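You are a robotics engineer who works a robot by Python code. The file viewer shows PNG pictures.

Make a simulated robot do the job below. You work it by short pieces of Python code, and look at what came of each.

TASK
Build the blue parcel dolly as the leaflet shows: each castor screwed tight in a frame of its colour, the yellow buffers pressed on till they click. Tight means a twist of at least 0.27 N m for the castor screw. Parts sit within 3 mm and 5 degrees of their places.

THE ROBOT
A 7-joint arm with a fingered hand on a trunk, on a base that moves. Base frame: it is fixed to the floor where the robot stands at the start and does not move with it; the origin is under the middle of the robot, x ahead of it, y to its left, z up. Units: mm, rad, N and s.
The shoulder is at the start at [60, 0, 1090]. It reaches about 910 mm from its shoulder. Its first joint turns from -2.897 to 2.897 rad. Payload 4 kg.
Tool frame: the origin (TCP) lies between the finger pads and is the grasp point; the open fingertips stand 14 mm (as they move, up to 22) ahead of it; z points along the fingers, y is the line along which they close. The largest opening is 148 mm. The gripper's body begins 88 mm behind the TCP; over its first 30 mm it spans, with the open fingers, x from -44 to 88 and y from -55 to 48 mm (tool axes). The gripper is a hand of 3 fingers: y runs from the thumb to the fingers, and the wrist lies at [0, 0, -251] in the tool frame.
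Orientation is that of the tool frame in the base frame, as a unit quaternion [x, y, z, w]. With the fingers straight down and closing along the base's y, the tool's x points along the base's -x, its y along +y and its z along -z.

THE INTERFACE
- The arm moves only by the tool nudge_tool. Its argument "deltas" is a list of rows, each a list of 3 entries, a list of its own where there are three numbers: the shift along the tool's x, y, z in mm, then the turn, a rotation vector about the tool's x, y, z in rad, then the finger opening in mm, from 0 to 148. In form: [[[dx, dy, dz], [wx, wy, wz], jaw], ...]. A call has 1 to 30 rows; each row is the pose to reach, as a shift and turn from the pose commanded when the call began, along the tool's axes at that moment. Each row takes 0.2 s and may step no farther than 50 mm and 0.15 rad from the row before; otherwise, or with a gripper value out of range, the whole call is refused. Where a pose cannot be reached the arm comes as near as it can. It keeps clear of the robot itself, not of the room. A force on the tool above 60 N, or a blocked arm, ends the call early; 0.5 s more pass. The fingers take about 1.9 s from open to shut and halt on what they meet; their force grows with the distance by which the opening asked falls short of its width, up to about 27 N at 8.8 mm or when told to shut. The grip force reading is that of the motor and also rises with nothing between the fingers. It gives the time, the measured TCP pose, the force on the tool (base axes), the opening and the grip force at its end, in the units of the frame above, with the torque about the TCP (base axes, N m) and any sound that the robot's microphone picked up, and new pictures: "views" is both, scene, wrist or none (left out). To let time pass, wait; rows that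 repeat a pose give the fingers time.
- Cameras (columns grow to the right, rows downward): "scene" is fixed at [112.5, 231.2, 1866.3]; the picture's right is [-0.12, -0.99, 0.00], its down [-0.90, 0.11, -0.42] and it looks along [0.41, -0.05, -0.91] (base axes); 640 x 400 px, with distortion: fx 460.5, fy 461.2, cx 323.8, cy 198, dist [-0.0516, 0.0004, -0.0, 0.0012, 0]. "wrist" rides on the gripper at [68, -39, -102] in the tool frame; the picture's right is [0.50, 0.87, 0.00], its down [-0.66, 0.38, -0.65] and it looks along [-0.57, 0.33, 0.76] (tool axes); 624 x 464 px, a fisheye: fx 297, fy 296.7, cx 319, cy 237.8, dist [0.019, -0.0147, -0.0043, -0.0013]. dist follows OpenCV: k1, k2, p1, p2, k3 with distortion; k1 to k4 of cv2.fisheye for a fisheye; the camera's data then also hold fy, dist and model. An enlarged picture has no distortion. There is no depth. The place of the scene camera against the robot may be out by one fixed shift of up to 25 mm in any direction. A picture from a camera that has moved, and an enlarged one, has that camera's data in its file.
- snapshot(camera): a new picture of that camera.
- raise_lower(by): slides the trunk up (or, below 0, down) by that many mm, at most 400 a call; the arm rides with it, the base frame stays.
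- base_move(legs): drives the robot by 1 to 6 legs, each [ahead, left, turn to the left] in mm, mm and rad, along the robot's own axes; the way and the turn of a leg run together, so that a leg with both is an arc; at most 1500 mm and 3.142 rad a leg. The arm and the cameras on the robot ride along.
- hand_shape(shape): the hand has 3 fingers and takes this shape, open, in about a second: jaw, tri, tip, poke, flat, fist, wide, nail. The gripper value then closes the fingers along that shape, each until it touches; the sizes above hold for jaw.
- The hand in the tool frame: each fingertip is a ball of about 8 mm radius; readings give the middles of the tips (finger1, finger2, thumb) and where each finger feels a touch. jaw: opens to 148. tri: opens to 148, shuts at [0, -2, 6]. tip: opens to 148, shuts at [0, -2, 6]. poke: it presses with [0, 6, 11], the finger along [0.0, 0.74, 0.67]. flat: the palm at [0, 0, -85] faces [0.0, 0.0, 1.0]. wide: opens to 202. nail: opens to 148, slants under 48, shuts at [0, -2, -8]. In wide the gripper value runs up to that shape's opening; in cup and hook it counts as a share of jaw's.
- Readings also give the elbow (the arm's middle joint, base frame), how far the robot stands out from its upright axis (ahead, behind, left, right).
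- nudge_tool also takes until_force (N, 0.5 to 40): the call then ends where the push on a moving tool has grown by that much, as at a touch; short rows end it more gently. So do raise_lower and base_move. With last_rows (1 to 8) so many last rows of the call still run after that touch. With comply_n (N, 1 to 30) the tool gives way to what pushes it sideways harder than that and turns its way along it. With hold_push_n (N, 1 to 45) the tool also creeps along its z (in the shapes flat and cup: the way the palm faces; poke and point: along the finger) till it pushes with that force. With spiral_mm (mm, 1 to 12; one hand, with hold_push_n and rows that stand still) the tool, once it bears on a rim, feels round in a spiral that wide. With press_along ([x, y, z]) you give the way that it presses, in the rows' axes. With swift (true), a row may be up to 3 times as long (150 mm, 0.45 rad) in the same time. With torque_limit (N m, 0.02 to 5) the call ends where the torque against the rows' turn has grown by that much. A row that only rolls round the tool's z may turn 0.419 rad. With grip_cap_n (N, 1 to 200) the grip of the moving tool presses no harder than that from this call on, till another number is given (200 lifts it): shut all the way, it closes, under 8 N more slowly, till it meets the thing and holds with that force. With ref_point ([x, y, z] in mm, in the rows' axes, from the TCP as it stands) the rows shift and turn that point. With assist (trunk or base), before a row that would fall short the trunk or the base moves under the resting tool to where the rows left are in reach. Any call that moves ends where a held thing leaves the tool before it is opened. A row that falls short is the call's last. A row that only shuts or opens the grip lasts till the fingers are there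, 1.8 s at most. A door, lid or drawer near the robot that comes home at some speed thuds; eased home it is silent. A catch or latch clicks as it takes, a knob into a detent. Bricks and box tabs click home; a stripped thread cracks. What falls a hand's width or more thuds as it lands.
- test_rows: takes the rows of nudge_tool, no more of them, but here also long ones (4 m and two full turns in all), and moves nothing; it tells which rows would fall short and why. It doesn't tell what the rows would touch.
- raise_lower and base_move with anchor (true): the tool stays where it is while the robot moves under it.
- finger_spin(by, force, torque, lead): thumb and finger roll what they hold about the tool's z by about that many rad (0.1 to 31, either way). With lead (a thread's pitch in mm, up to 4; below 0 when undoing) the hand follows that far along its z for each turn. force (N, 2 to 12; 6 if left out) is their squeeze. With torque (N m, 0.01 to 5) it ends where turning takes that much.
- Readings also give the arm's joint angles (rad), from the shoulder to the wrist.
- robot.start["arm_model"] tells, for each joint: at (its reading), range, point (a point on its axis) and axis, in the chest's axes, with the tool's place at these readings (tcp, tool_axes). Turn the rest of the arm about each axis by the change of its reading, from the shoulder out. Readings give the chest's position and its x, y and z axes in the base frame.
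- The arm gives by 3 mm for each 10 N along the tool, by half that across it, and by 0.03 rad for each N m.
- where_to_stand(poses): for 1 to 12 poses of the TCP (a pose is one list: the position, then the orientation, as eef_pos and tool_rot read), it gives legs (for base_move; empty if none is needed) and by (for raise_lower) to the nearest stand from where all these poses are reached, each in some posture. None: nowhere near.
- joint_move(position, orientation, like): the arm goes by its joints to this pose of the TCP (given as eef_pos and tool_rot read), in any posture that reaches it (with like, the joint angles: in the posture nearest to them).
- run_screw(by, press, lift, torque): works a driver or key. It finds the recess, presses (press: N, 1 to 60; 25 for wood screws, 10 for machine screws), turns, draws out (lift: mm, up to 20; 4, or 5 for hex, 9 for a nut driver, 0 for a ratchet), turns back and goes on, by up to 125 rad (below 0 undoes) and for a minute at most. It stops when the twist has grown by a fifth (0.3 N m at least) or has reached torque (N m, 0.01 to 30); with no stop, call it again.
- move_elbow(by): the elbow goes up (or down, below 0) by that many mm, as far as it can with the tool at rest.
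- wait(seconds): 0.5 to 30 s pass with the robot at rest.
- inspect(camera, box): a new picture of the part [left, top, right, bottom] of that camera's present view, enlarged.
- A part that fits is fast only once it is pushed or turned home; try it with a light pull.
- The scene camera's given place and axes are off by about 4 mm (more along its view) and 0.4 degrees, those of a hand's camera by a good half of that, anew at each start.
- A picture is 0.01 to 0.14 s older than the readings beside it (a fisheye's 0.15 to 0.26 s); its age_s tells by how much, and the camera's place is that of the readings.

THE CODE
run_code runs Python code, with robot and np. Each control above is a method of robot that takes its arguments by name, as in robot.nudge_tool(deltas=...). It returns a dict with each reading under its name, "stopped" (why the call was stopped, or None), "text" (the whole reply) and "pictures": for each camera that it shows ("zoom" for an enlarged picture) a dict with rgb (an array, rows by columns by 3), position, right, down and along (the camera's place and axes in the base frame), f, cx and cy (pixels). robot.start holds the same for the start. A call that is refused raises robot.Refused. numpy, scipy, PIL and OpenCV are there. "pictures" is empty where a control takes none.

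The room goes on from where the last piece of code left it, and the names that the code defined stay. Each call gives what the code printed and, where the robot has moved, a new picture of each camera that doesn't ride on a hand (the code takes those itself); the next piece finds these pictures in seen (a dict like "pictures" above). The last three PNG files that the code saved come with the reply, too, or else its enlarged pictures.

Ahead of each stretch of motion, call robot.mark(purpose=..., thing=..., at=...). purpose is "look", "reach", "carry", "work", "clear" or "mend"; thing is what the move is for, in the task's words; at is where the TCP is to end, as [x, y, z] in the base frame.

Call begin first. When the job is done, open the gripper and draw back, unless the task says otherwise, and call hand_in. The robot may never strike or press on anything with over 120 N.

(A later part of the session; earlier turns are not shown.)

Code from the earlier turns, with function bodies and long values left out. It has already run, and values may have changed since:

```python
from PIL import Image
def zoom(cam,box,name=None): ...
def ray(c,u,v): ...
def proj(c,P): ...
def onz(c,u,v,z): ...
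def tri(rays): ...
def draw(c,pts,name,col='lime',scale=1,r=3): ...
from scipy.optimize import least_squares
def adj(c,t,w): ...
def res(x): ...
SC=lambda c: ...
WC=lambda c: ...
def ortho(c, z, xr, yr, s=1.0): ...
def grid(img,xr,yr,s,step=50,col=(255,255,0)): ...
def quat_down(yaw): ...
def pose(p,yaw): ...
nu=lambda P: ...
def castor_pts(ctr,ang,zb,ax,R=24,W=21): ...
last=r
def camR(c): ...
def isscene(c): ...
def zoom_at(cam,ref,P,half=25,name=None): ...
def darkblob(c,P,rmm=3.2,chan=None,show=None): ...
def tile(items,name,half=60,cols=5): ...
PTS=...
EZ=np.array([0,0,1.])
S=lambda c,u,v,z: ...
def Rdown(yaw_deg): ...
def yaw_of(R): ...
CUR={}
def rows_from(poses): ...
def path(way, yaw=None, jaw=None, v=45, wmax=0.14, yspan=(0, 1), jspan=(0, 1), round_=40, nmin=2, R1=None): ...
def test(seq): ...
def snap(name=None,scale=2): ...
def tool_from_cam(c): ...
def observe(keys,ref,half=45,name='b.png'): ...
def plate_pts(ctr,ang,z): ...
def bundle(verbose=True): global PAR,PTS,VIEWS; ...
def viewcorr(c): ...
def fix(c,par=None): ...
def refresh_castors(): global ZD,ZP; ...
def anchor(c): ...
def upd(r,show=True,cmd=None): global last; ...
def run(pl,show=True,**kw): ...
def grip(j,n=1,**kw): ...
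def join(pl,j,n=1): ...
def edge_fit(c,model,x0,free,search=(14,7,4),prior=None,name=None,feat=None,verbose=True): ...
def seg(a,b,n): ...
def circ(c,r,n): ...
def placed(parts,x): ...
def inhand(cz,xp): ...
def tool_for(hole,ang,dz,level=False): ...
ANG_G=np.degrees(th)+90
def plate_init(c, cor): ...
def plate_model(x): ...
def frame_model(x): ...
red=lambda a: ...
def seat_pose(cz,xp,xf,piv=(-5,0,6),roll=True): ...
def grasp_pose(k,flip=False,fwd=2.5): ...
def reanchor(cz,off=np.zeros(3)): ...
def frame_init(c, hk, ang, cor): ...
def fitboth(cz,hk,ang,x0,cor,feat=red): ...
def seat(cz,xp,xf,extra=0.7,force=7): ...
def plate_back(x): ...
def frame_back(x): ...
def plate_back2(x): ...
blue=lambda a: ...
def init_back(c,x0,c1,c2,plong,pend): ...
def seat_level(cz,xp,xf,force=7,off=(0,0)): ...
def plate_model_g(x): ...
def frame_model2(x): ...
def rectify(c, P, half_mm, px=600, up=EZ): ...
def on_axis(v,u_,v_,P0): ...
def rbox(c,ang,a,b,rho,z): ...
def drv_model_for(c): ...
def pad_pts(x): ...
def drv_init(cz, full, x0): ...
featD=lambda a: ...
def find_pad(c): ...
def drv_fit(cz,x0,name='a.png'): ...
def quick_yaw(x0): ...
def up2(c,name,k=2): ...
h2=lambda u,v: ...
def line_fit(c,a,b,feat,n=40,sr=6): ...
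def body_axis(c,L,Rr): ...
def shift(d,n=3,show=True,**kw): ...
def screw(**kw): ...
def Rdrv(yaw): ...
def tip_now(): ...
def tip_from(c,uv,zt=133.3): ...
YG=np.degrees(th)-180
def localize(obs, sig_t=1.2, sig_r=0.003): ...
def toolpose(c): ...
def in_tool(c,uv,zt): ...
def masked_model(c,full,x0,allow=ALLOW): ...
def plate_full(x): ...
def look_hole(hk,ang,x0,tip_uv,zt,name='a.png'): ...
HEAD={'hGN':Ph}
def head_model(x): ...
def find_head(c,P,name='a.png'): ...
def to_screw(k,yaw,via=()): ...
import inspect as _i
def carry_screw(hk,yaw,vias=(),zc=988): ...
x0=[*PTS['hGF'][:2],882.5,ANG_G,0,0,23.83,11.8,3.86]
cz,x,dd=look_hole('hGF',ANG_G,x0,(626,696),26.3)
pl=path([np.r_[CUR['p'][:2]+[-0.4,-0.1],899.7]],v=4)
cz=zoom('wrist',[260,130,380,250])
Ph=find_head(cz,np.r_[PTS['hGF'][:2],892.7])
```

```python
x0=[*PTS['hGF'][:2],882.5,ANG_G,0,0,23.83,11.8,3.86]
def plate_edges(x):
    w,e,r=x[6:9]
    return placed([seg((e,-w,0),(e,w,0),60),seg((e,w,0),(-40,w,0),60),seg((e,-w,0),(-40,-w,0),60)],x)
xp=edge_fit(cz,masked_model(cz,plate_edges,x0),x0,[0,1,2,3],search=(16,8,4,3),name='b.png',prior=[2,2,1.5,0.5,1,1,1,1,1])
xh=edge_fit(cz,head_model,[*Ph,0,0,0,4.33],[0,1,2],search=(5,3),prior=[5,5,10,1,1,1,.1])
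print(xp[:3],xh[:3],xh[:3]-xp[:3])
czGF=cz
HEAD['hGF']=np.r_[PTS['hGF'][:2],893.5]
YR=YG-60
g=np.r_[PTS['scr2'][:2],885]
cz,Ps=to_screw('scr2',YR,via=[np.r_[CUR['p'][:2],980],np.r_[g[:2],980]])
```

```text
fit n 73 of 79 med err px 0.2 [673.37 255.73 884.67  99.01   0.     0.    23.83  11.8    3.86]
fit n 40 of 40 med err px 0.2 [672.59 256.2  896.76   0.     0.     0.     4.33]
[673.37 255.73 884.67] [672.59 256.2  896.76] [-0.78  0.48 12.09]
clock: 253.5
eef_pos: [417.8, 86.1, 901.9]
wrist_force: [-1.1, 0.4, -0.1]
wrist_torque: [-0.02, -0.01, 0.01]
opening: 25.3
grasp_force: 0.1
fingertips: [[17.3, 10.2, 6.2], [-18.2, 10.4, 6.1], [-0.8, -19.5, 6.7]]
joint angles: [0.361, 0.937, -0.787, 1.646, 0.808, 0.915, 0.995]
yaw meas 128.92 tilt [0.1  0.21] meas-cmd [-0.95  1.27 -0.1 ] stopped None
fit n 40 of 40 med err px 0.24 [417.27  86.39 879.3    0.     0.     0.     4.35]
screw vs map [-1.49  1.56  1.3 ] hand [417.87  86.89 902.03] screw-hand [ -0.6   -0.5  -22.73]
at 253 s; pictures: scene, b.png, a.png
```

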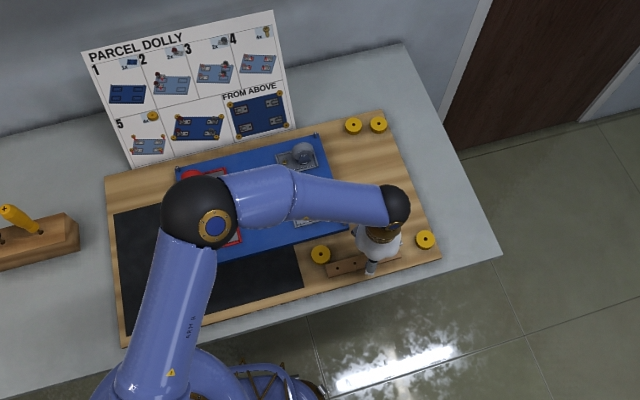

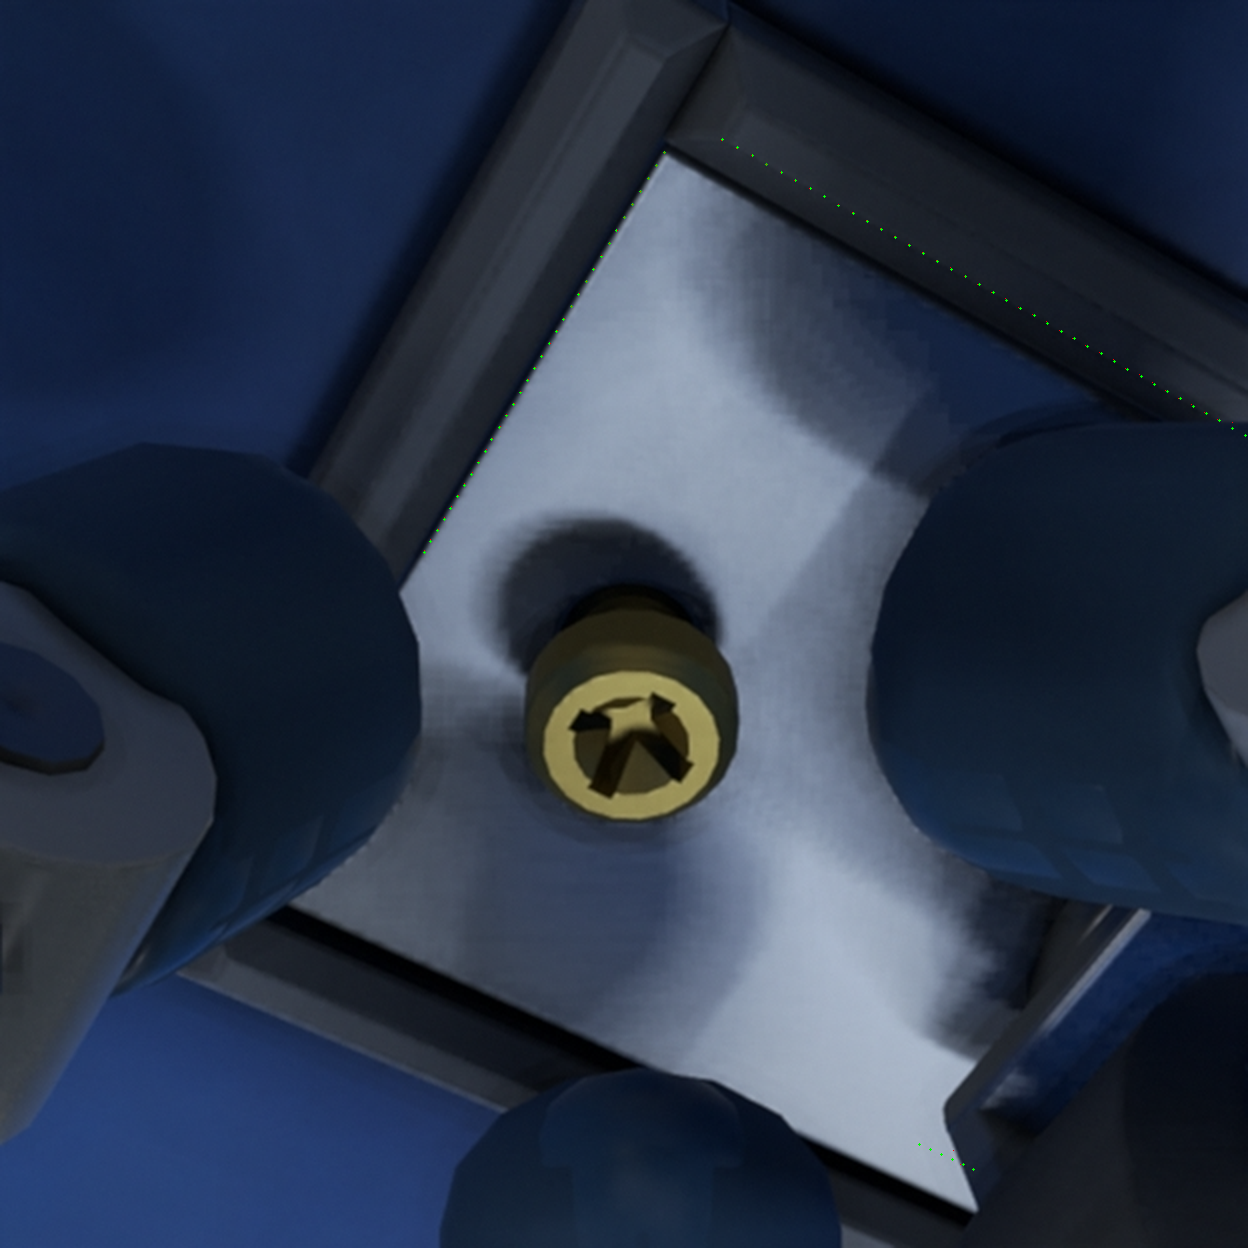

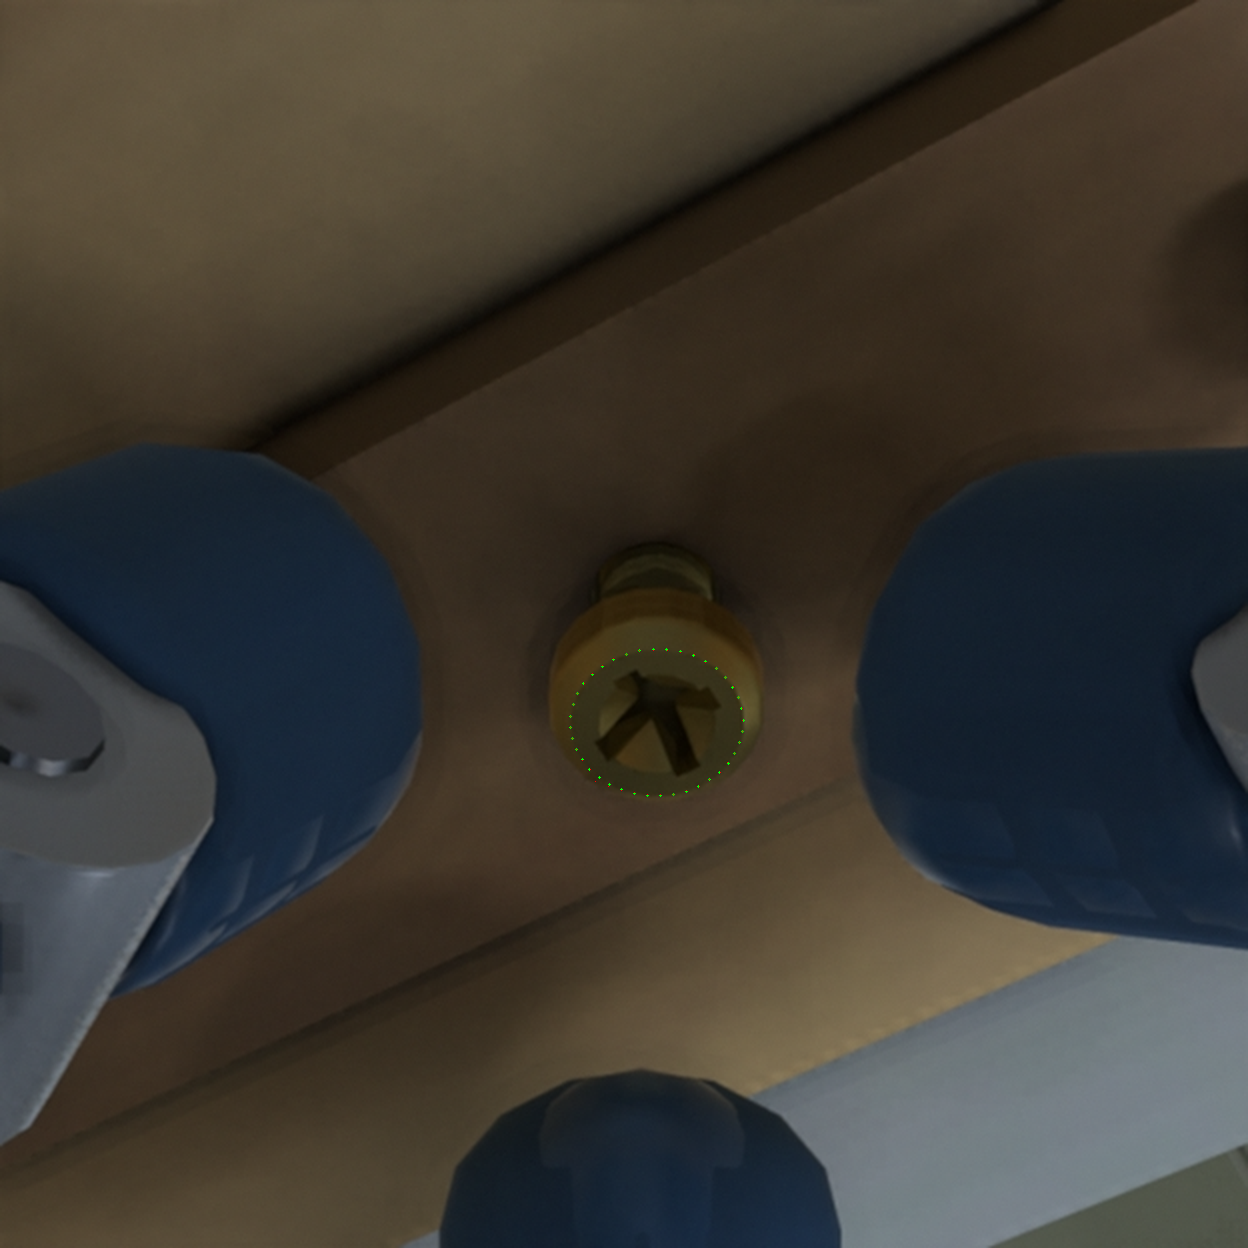

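```python
g=np.r_[CUR['p'][:2]+[-0.2,-0.7],885.0]
r=run(path([g],v=8),until_force=4)
r=grip(0,grip_cap_n=7)
cz=zoom('wrist',[260,130,380,250],'b.png')
x0=[671.3,254.5,882,ANG_G,0,0,23.83,11.8,3.86]
xp=edge_fit(czGF,masked_model(czGF,plate_edges,x0),x0,[0,1,2,3],search=(12,8,4,3),name='a.png',prior=[2,2,1.5,0.5,1,1,1,1,1])
```

```text
clock: 254.5
eef_pos: [417.8, 85.2, 884.9]
wrist_force: [-0.5, 0.3, 0.2]
wrist_torque: [0.02, -0.04, 0.02]
opening: 25.3
grasp_force: 0.1
fingertips: [[16.9, 9.2, 4.8], [-18.2, 10.4, 6.1], [-0.8, -19.5, 6.7]]
joint angles: [0.379, 0.967, -0.763, 1.641, 0.829, 0.888, 0.984]
yaw meas 128.92 tilt [0.1  0.21] meas-cmd [-0.75  1.07 -0.1 ] stopped None
clock: 255.5
eef_pos: [417.6, 85.4, 885.2]
wrist_force: [-0.3, -0.2, 0.4]
mean force: [-0.02, 0.31, 0.21]
wrist_torque: [0.0, 0.0, 0.01]
opening: 14.7
grasp_force: 0.1
fingertips: [[10.0, 5.2, 6.0], [-9.9, 6.0, 6.0], [0.0, -19.5, 5.9]]
touch: [-, [-6.3, 6.2, 15.0], -]
joint angles: [0.379, 0.967, -0.763, 1.642, 0.829, 0.887, 0.983]
yaw meas 128.92 tilt [0.1  0.21] meas-cmd [-0.95  1.27  0.2 ] stopped None
fit n 76 of 83 med err px 0.22 [672.26 256.13 887.25  99.02   0.     0.    23.83  11.8    3.86]
at 256 s; pictures: scene, b.png, a.png
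```

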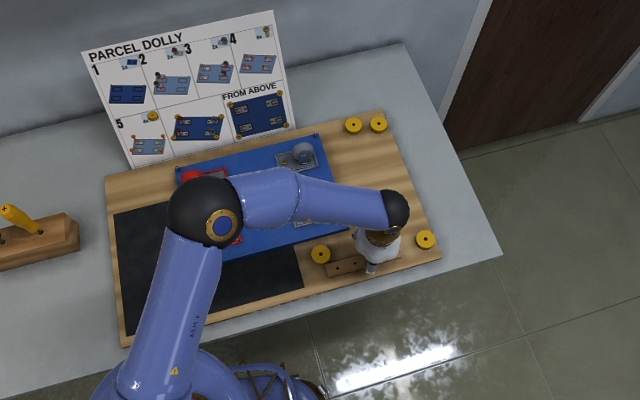

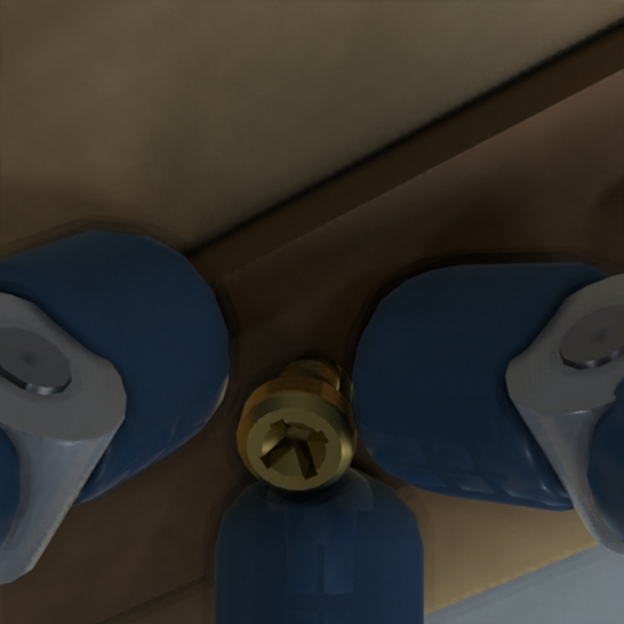

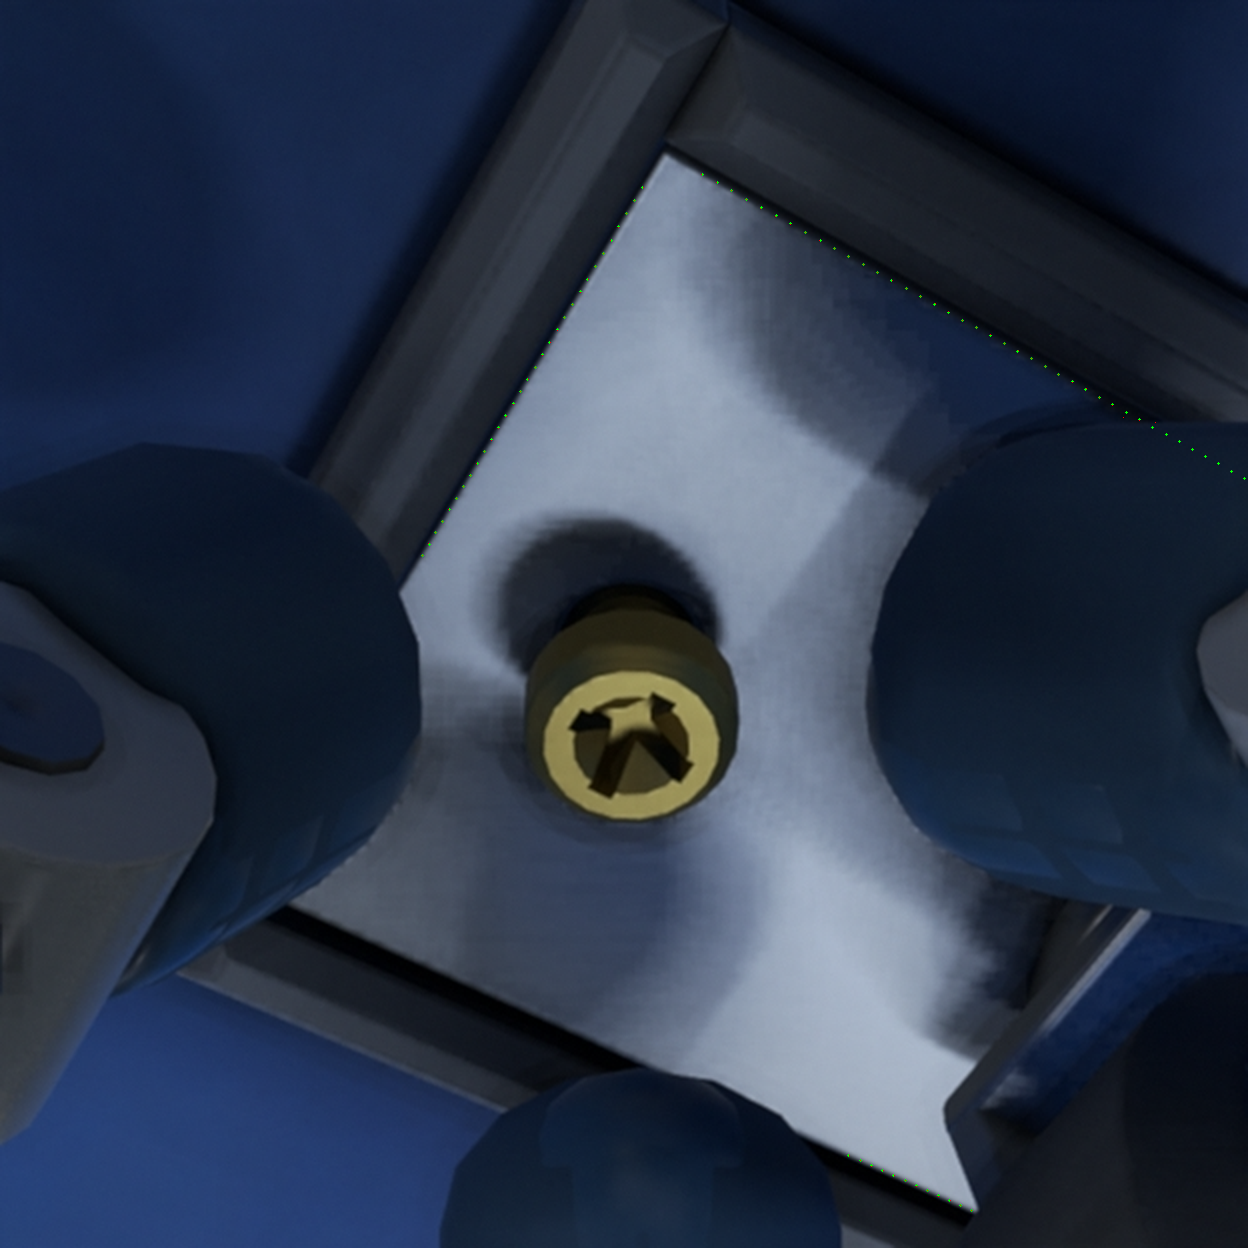

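```python
print(last['text'])
p=CUR['p']+EZ*0.6
r=run(([(p,CUR['R'],0)]*3,CUR['yaw'],0),grip_cap_n=7)
cz=zoom('wrist',[260,130,380,250],'b.png')
```

```text
clock: 255.5
eef_pos: [417.6, 85.4, 885.2]
tool_rot: [0.902, -0.431, 0.0, -0.002]
wrist_force: [-0.3, -0.2, 0.4]
mean force: [-0.02, 0.31, 0.21]
wrist_torque: [0.0, 0.0, 0.01]
opening: 14.7
grasp_force: 0.1
shape: tip
fingertips: [[10.0, 5.2, 6.0], [-9.9, 6.0, 6.0], [0.0, -19.5, 5.9]]
touch: [-, [-6.3, 6.2, 15.0], -]
joint angles: [0.379, 0.967, -0.763, 1.642, 0.829, 0.887, 0.983]
elbow: [367.0, 345.3, 1321.7]
joints allow a turn about the tool's z of: [2.269, -5.236]
trunk travel left (down, up): [-587.0, 3.0]
robot x, y, heading: [43.2, 477.7, 0.002]
stands out: [476.0, 308.0, 327.0, 450.0]
chest position: [44.7, 478.2, 1152.0]
chest axes: [[1.0, 0.0001, 0.0], [-0.0001, 1.0, 0.0], [0.0, 0.0, 1.0]]
clock: 256.8
eef_pos: [418.0, 85.1, 885.2]
wrist_force: [-0.2, -0.2, -0.9]
mean force: [-0.26, -0.02, 0.03]
wrist_torque: [0.01, 0.01, 0.02]
opening: 9.6
grasp_force: 2.9
fingertips: [[3.7, -0.8, 3.9], [-5.1, 2.6, 4.2], [0.3, -14.4, 5.3]]
touch: [-, -, [-3.0, -9.3, 2.7]]
joint angles: [0.377, 0.967, -0.764, 1.641, 0.827, 0.888, 0.984]
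yaw meas 128.92 tilt [0.1  0.21] meas-cmd [-0.55  0.97 -0.4 ] stopped None
at 257 s; pictures: scene, b.png
```

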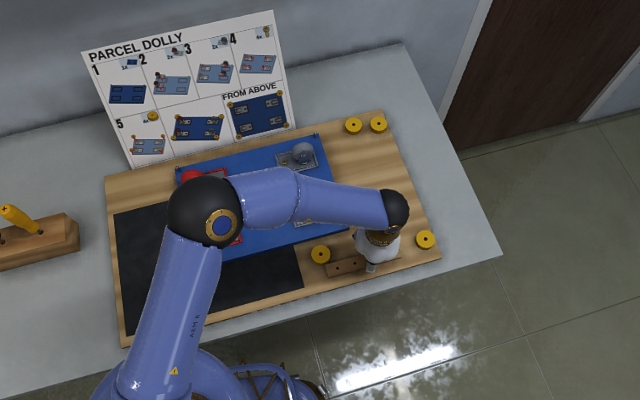

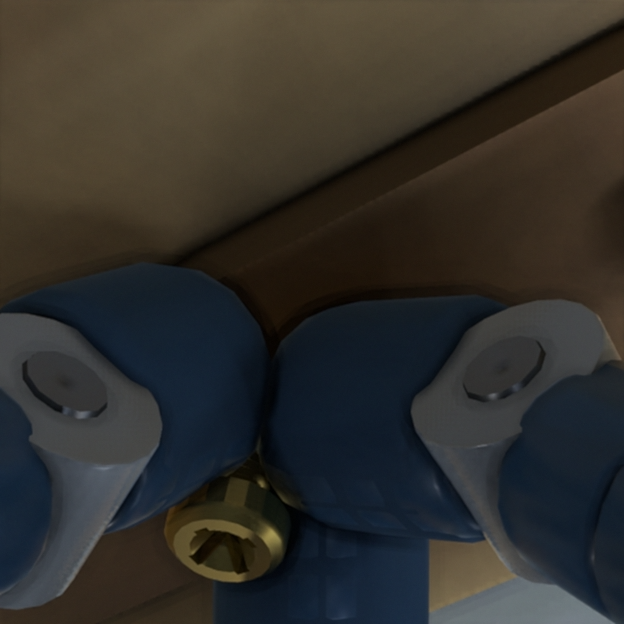

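```python
cz=zoom('wrist',[270,160,360,250]); up2(cz,'b.png')
sz=zoom_at('scene',seen['scene'],np.r_[PTS['scr2'][:2],880],half=20,name='a.png')
wv=snap('c.png')
```

```text
at 257 s; pictures: b.png, a.png, c.png
```

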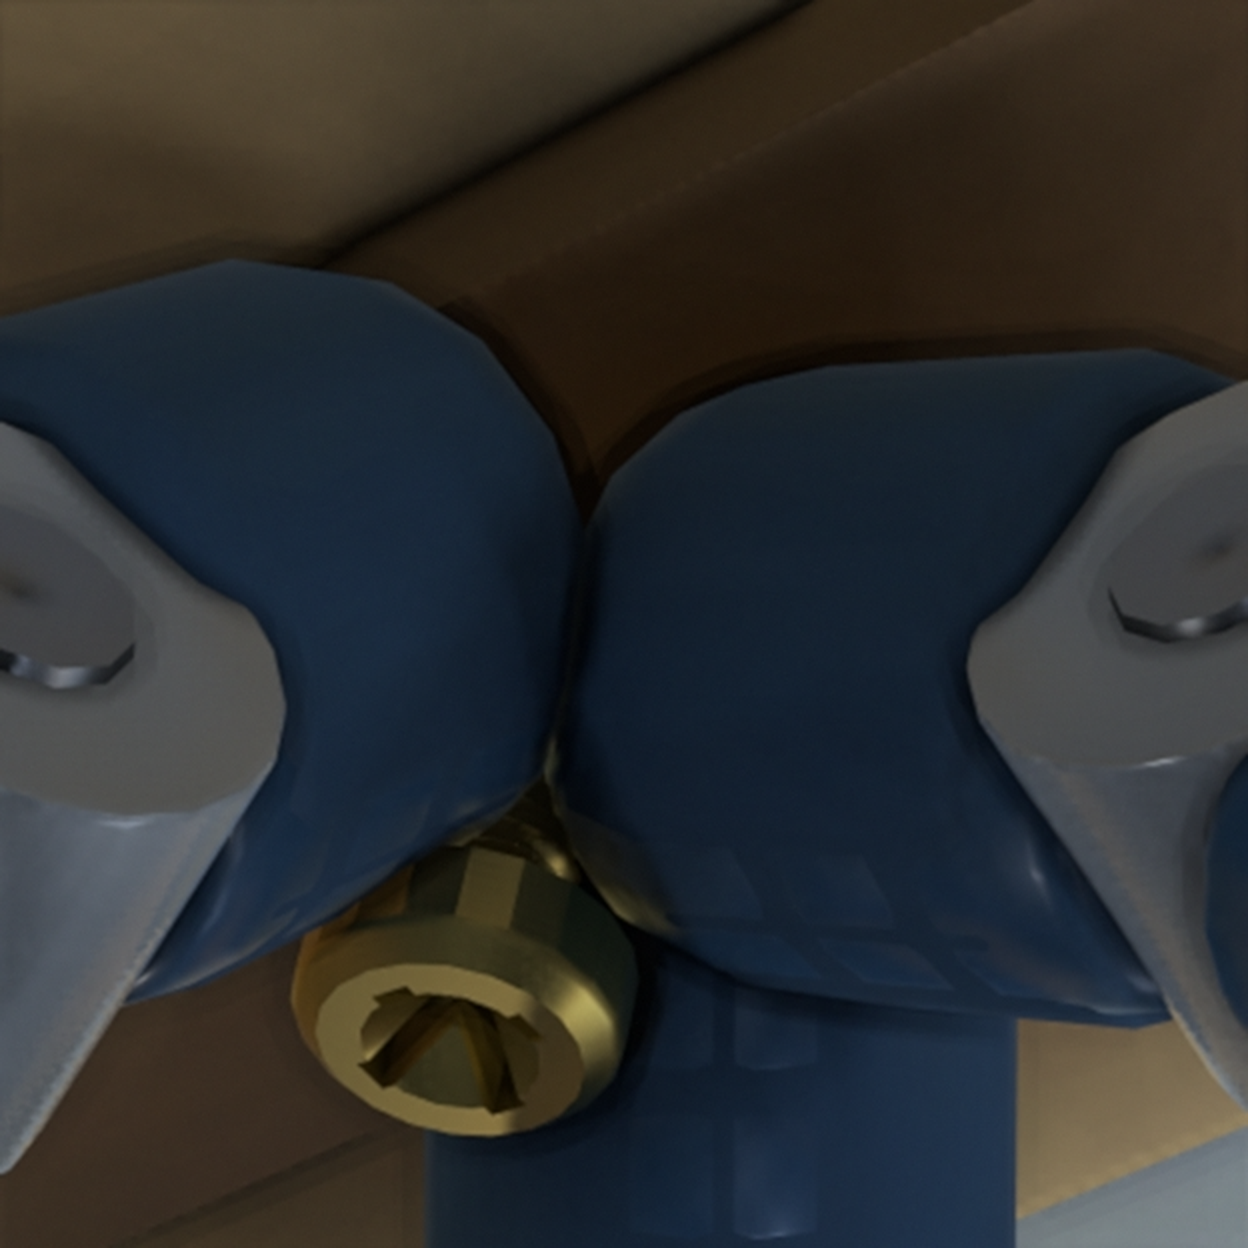

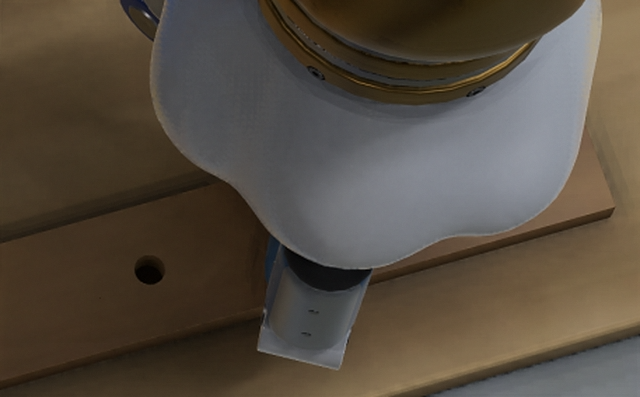

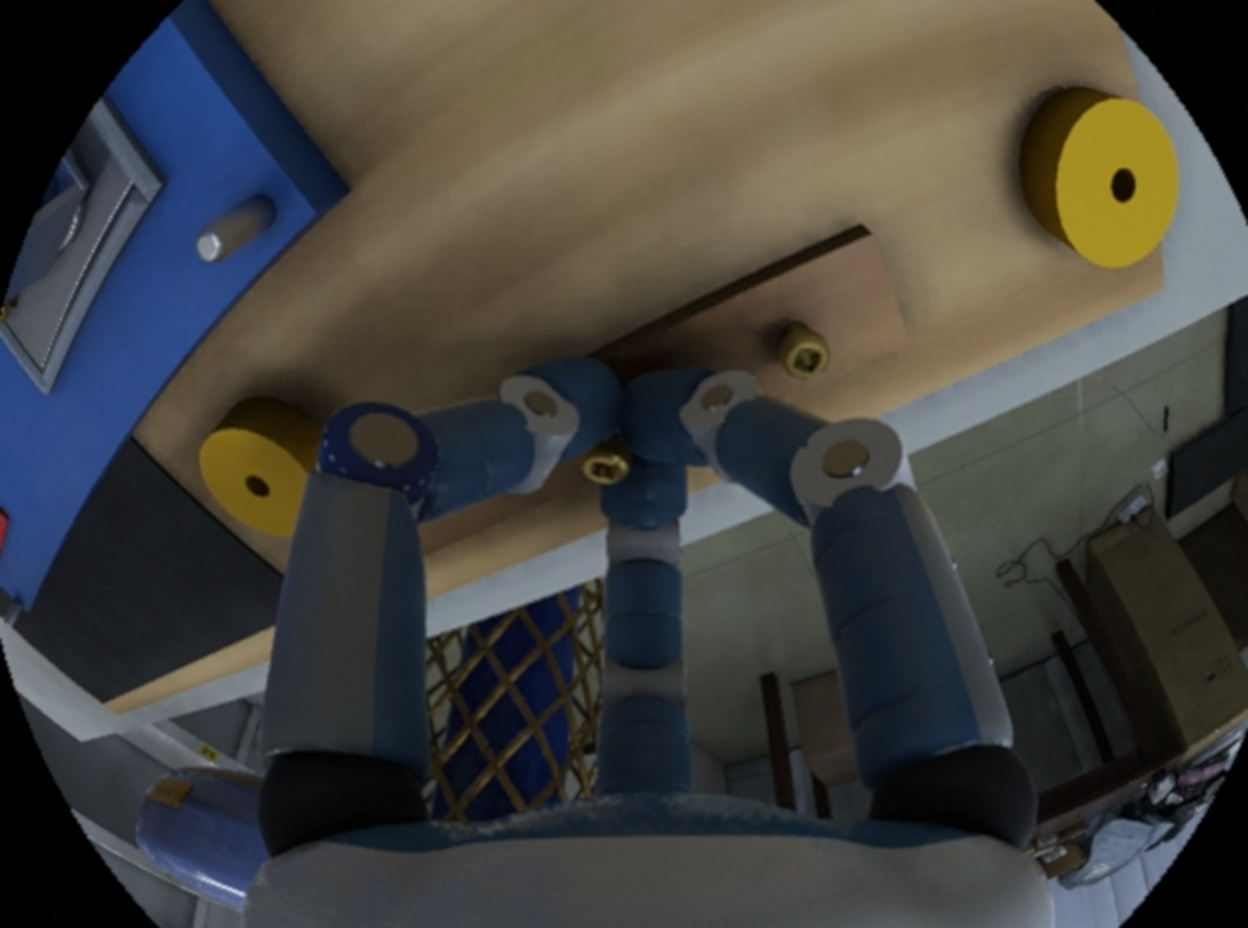

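```python
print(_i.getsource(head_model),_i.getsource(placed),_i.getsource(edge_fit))
p,R=tool_from_cam(cz)
cc=fix(cz)
pts2=np.array([(316,1020),(330,985),(370,966),(420,964),(480,974),(540,1000),(575,1040),(583,1075),(565,1112),(520,1132),(470,1134),(410,1122),(355,1090),(322,1052)],float)
uv=np.array([h2(*q) for q in pts2])
def resid(x):
    c0=x[:3]; n=np.array([x[3],x[4],1.]); n/=np.linalg.norm(n); out=[]
    for u,v in uv:
        o,d=ray(cc,u,v); t=np.dot(c0-o,n)/np.dot(d,n); out.append(np.linalg.norm(o+t*d-c0)-4.33)
    return out
for init in ([0,0],[-0.3,0],[0,0.3],[-0.3,0.3]):
    s=least_squares(resid,[*onz(cc,*h2(448,1050),882),*init]); n=np.r_[s.x[3:],1]; n/=np.linalg.norm(n)
    print(s.x.round(2),np.std(s.fun),'tip',s.x[:3]-n*18.3,'tool',R.inv().apply(s.x[:3]-p), 'tip tool',R.inv().apply(s.x[:3]-n*18.3-p))
print(p)
```

```text
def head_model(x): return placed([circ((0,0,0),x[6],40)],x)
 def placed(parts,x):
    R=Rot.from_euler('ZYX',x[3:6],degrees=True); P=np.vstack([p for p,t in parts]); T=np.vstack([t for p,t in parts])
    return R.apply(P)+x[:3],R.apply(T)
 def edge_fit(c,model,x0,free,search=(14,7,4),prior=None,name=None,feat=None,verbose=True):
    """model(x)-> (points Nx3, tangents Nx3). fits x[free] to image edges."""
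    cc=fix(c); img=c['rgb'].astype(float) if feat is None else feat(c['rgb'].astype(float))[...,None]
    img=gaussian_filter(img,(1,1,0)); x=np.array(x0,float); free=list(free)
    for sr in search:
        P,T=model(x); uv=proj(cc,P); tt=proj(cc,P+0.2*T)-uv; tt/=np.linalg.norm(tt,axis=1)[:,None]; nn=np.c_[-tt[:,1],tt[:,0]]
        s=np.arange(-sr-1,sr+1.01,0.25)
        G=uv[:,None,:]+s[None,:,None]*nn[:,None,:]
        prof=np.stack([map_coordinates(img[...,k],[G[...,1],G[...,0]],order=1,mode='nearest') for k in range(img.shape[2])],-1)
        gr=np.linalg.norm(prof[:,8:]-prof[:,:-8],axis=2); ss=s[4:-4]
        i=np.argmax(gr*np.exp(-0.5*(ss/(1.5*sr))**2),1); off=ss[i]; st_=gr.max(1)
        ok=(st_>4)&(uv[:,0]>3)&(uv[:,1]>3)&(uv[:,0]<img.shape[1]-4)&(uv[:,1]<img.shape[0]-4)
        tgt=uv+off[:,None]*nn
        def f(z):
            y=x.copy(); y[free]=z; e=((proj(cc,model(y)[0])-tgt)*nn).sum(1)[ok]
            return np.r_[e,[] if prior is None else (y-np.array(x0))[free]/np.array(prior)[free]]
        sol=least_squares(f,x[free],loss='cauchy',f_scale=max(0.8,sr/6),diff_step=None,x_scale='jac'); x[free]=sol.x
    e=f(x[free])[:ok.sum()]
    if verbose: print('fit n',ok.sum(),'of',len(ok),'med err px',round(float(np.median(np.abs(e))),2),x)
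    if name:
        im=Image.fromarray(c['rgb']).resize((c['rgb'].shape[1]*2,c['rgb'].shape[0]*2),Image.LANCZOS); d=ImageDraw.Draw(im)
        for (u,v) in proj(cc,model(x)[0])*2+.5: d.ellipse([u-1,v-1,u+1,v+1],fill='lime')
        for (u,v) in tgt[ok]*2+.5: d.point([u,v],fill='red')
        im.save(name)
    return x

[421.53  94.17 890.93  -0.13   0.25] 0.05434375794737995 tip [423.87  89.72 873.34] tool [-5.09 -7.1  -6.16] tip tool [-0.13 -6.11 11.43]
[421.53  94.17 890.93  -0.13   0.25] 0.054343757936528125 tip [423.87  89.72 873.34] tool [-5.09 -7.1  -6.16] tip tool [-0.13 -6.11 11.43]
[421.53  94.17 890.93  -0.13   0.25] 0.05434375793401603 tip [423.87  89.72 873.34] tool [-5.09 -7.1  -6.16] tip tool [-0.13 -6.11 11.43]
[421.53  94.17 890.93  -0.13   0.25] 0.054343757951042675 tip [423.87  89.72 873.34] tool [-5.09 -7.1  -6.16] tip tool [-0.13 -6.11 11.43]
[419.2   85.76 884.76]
at 257 s; pictures: none, as the robot has not moved
```

```python
cz3=zoom('wrist',[278,208,328,258])
def head_model2(x):
    n=np.array([x[3],x[4],1.]); n/=np.linalg.norm(n); a=np.cross(n,[1,0,0]); a/=np.linalg.norm(a); b=np.cross(n,a)
    t=np.linspace(0,2*np.pi,60,endpoint=False)[:,None]
    return np.array(x[:3])+x[5]*(np.cos(t)*a+np.sin(t)*b), -np.sin(t)*a+np.cos(t)*b
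p3,R3=tool_from_cam(cz3)
h0=p3+R3.apply([-5.09,-7.1,-6.16])
xs=edge_fit(cz3,head_model2,[*h0,-0.13,0.25,4.33],[0,1,2,3,4],search=(8,5,3),name='a.png')
n=np.r_[xs[3:5],1]; n/=np.linalg.norm(n)
print('head tool',R3.inv().apply(xs[:3]-p3),'tip tool',R3.inv().apply(xs[:3]-18.3*n-p3),'axis tool',R3.inv().apply(-n))
up2(cz3,'b.png')
g=(cz['rgb'].astype(float)/255)**0.55*255
Image.fromarray(g.astype(np.uint8)).resize((1248,1248),Image.LANCZOS).save('c.png')
```

```text
fit n 60 of 60 med err px 0.25 [420.24  94.81 889.27  -0.13   0.22   4.33]
head tool [-6.39 -6.5  -4.49] tip tool [-1.88 -5.86 13.23] axis tool [0.25 0.04 0.97]
at 257 s; pictures: a.png, b.png, c.png
```

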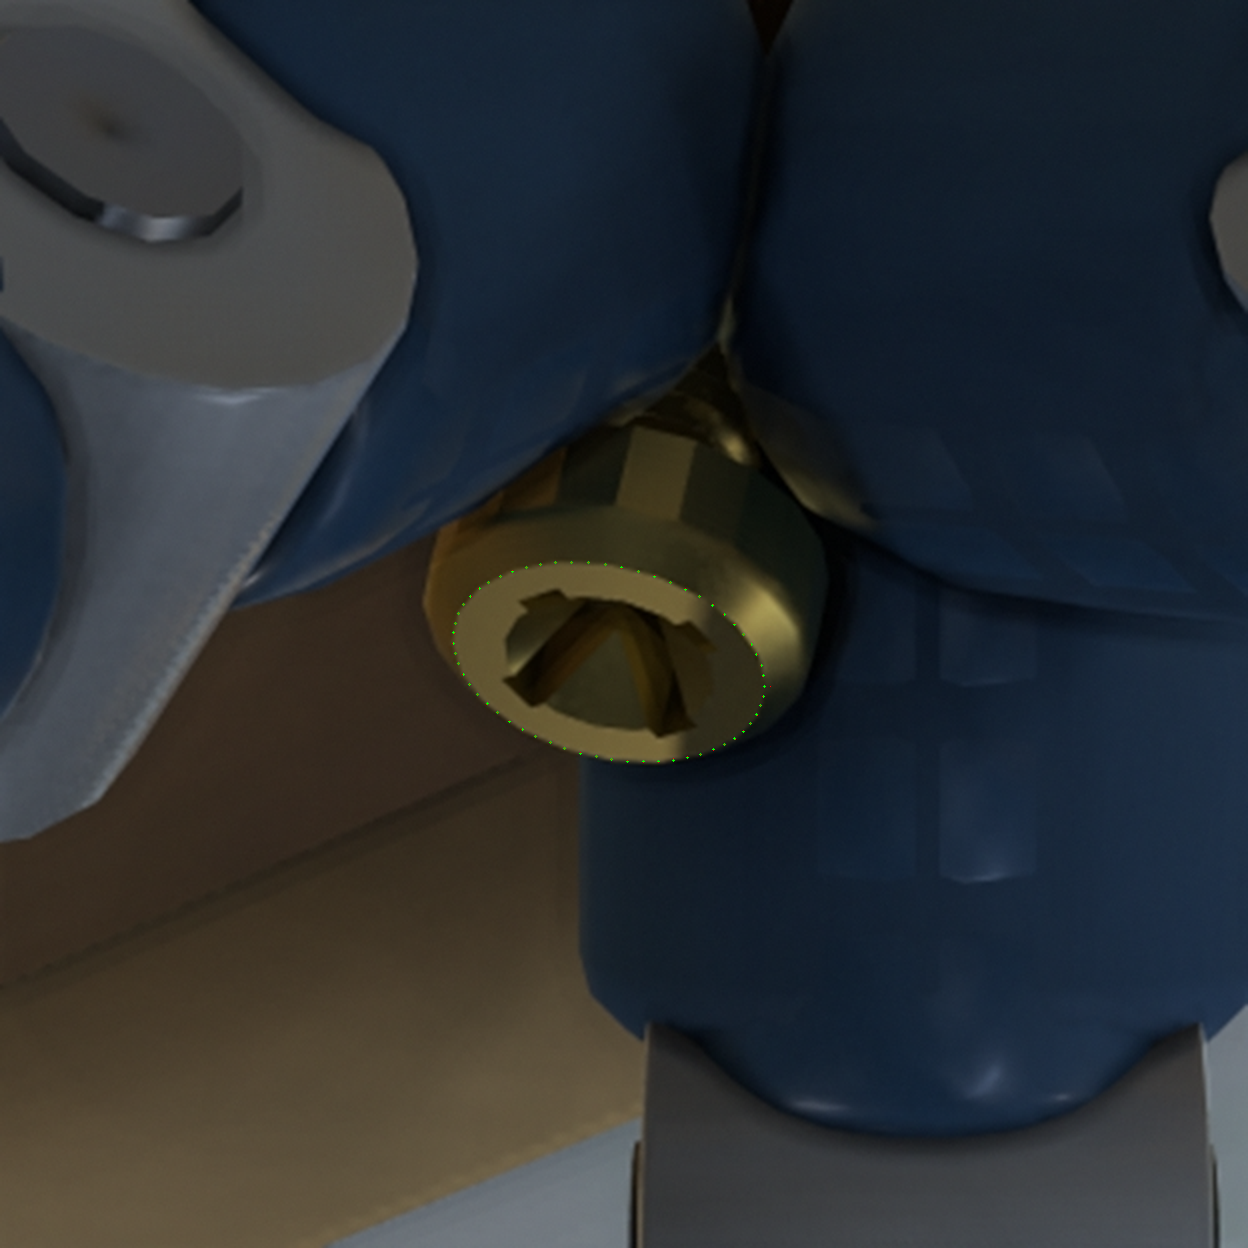

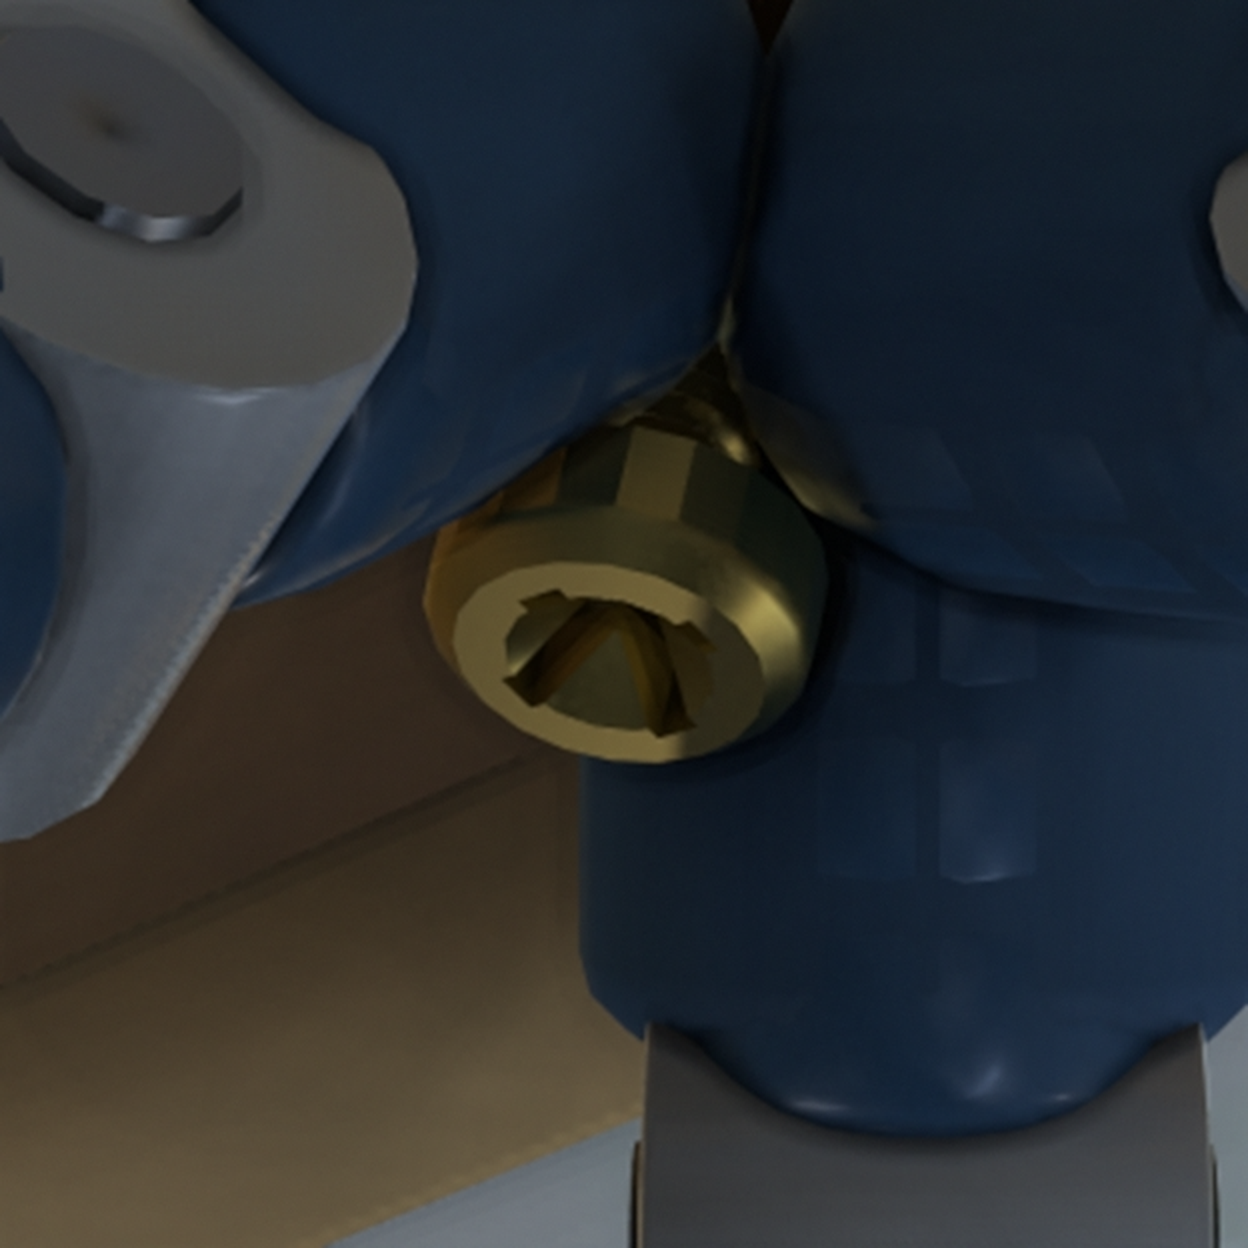

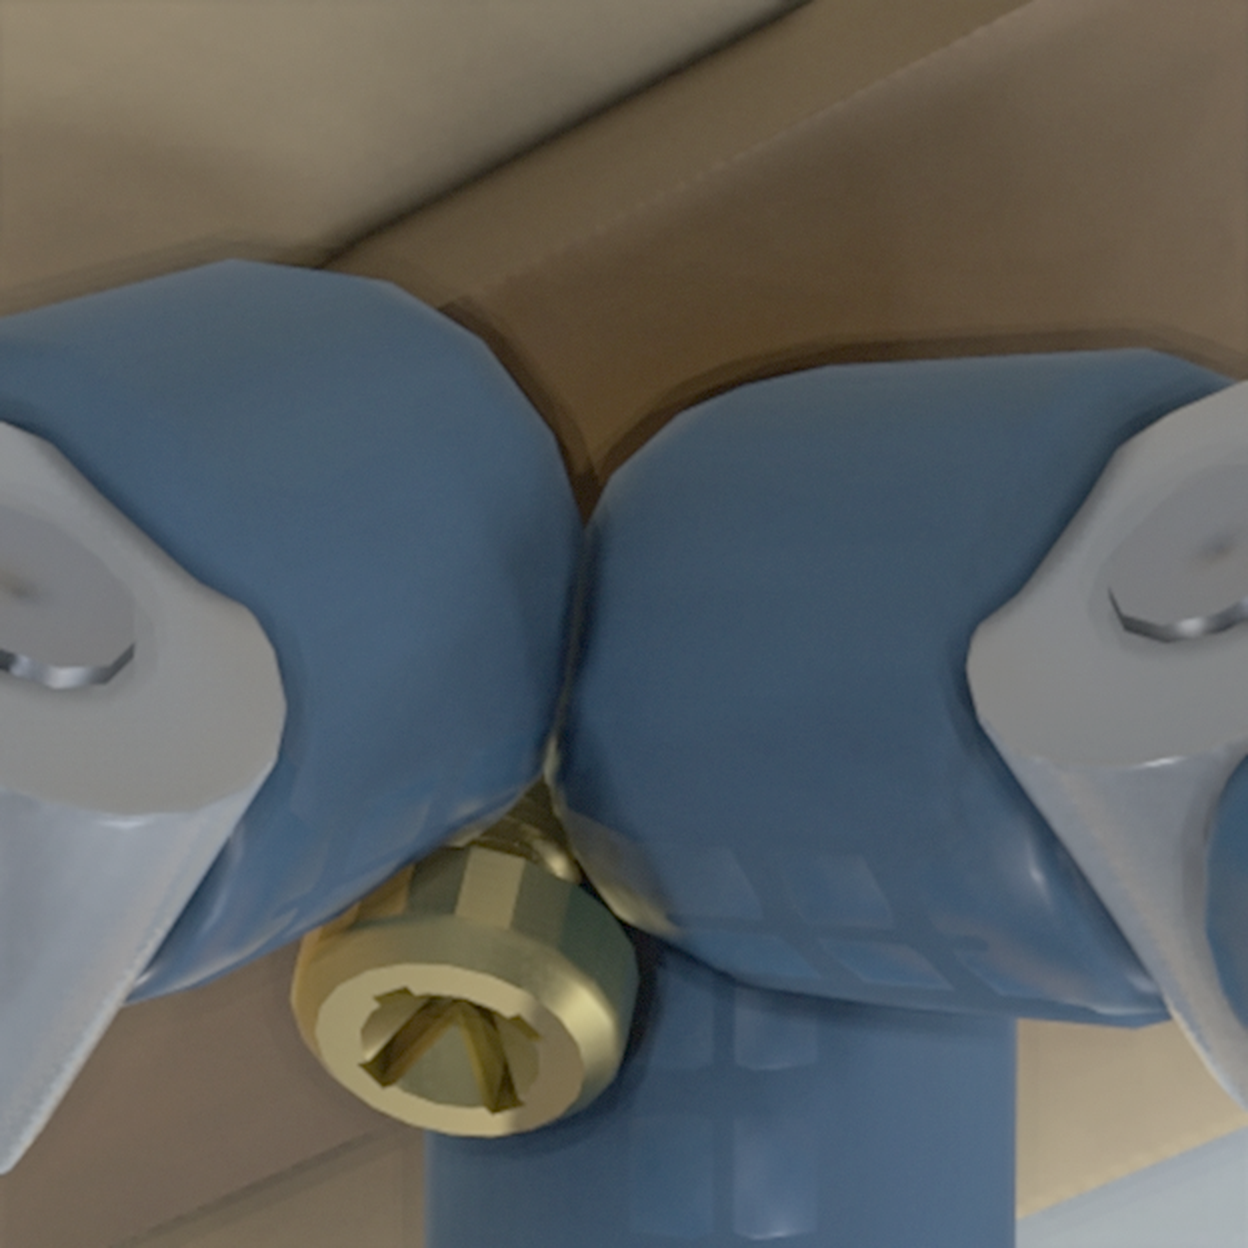

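```python
r=robot.wait(seconds=0.6); print(r['text'])
cz3=zoom('wrist',[278,208,328,258]); print({k:v for k,v in cz3.items() if k!='rgb'})
def screw_in_hand(c,h0,n0,name='a.png',search=(8,5,3)):
    p3,R3=tool_from_cam(c); nb=-R3.apply(n0); nb/=nb[2]
    xs=edge_fit(c,head_model2,[*(p3+R3.apply(h0)),nb[0],nb[1],4.33],[0,1,2,3,4],search=search,name=name)
    n=np.r_[xs[3:5],1]; n/=np.linalg.norm(n)
    h=R3.inv().apply(xs[:3]-p3); a=R3.inv().apply(-n)
    print('head tool',h,'tip tool',h+18.3*a,'axis tool',a, 'world axis',n); return h,a
hS,aS=screw_in_hand(cz3,np.array([-6.39,-6.5,-4.49]),np.array([.25,.04,.97]))
```

```text
clock: 257.4
eef_pos: [417.8, 84.9, 885.2]
tool_rot: [0.902, -0.431, 0.0, -0.002]
wrist_force: [0.5, -0.2, -0.5]
mean force: [0.08, 0.0, 0.08]
wrist_torque: [0.01, -0.01, 0.0]
opening: 7.6
grasp_force: 3.4
shape: tip
fingertips: [[4.8, 1.3, 3.9], [-5.5, 2.9, 5.9], [0.5, -14.5, 5.7]]
touch: [-, -, [-3.4, -9.1, 3.5]]
joint angles: [0.379, 0.967, -0.764, 1.641, 0.827, 0.888, 0.984]
elbow: [367.0, 345.3, 1321.7]
trunk travel left (down, up): [-587.0, 3.0]
robot x, y, heading: [43.2, 477.7, 0.002]
stands out: [477.0, 308.0, 327.0, 445.0]
chest position: [44.8, 478.1, 1152.0]
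chest axes: [[1.0, 0.0001, -0.0001], [-0.0001, 1.0, 0.0], [0.0001, 0.0, 1.0]]
{'position': array([492.2,  57.2, 986.3]), 'right': array([-0.36, -0.93, -0.  ]), 'down': array([-0.71,  0.27,  0.65]), 'along': array([-0.61,  0.24, -0.76]), 'f': 2327.8, 'cx': 438.7, 'cy': 349.8, 'age_s': 0.185}
fit n 50 of 60 med err px 0.67 [425.55  91.68 896.56  -0.22   0.39   4.33]
head tool [ -0.58  -9.01 -11.79] tip tool [ 6.86 -7.73  4.88] axis tool [0.41 0.07 0.91] world axis [-0.2   0.36  0.91]
at 257 s; pictures: scene, a.png
```

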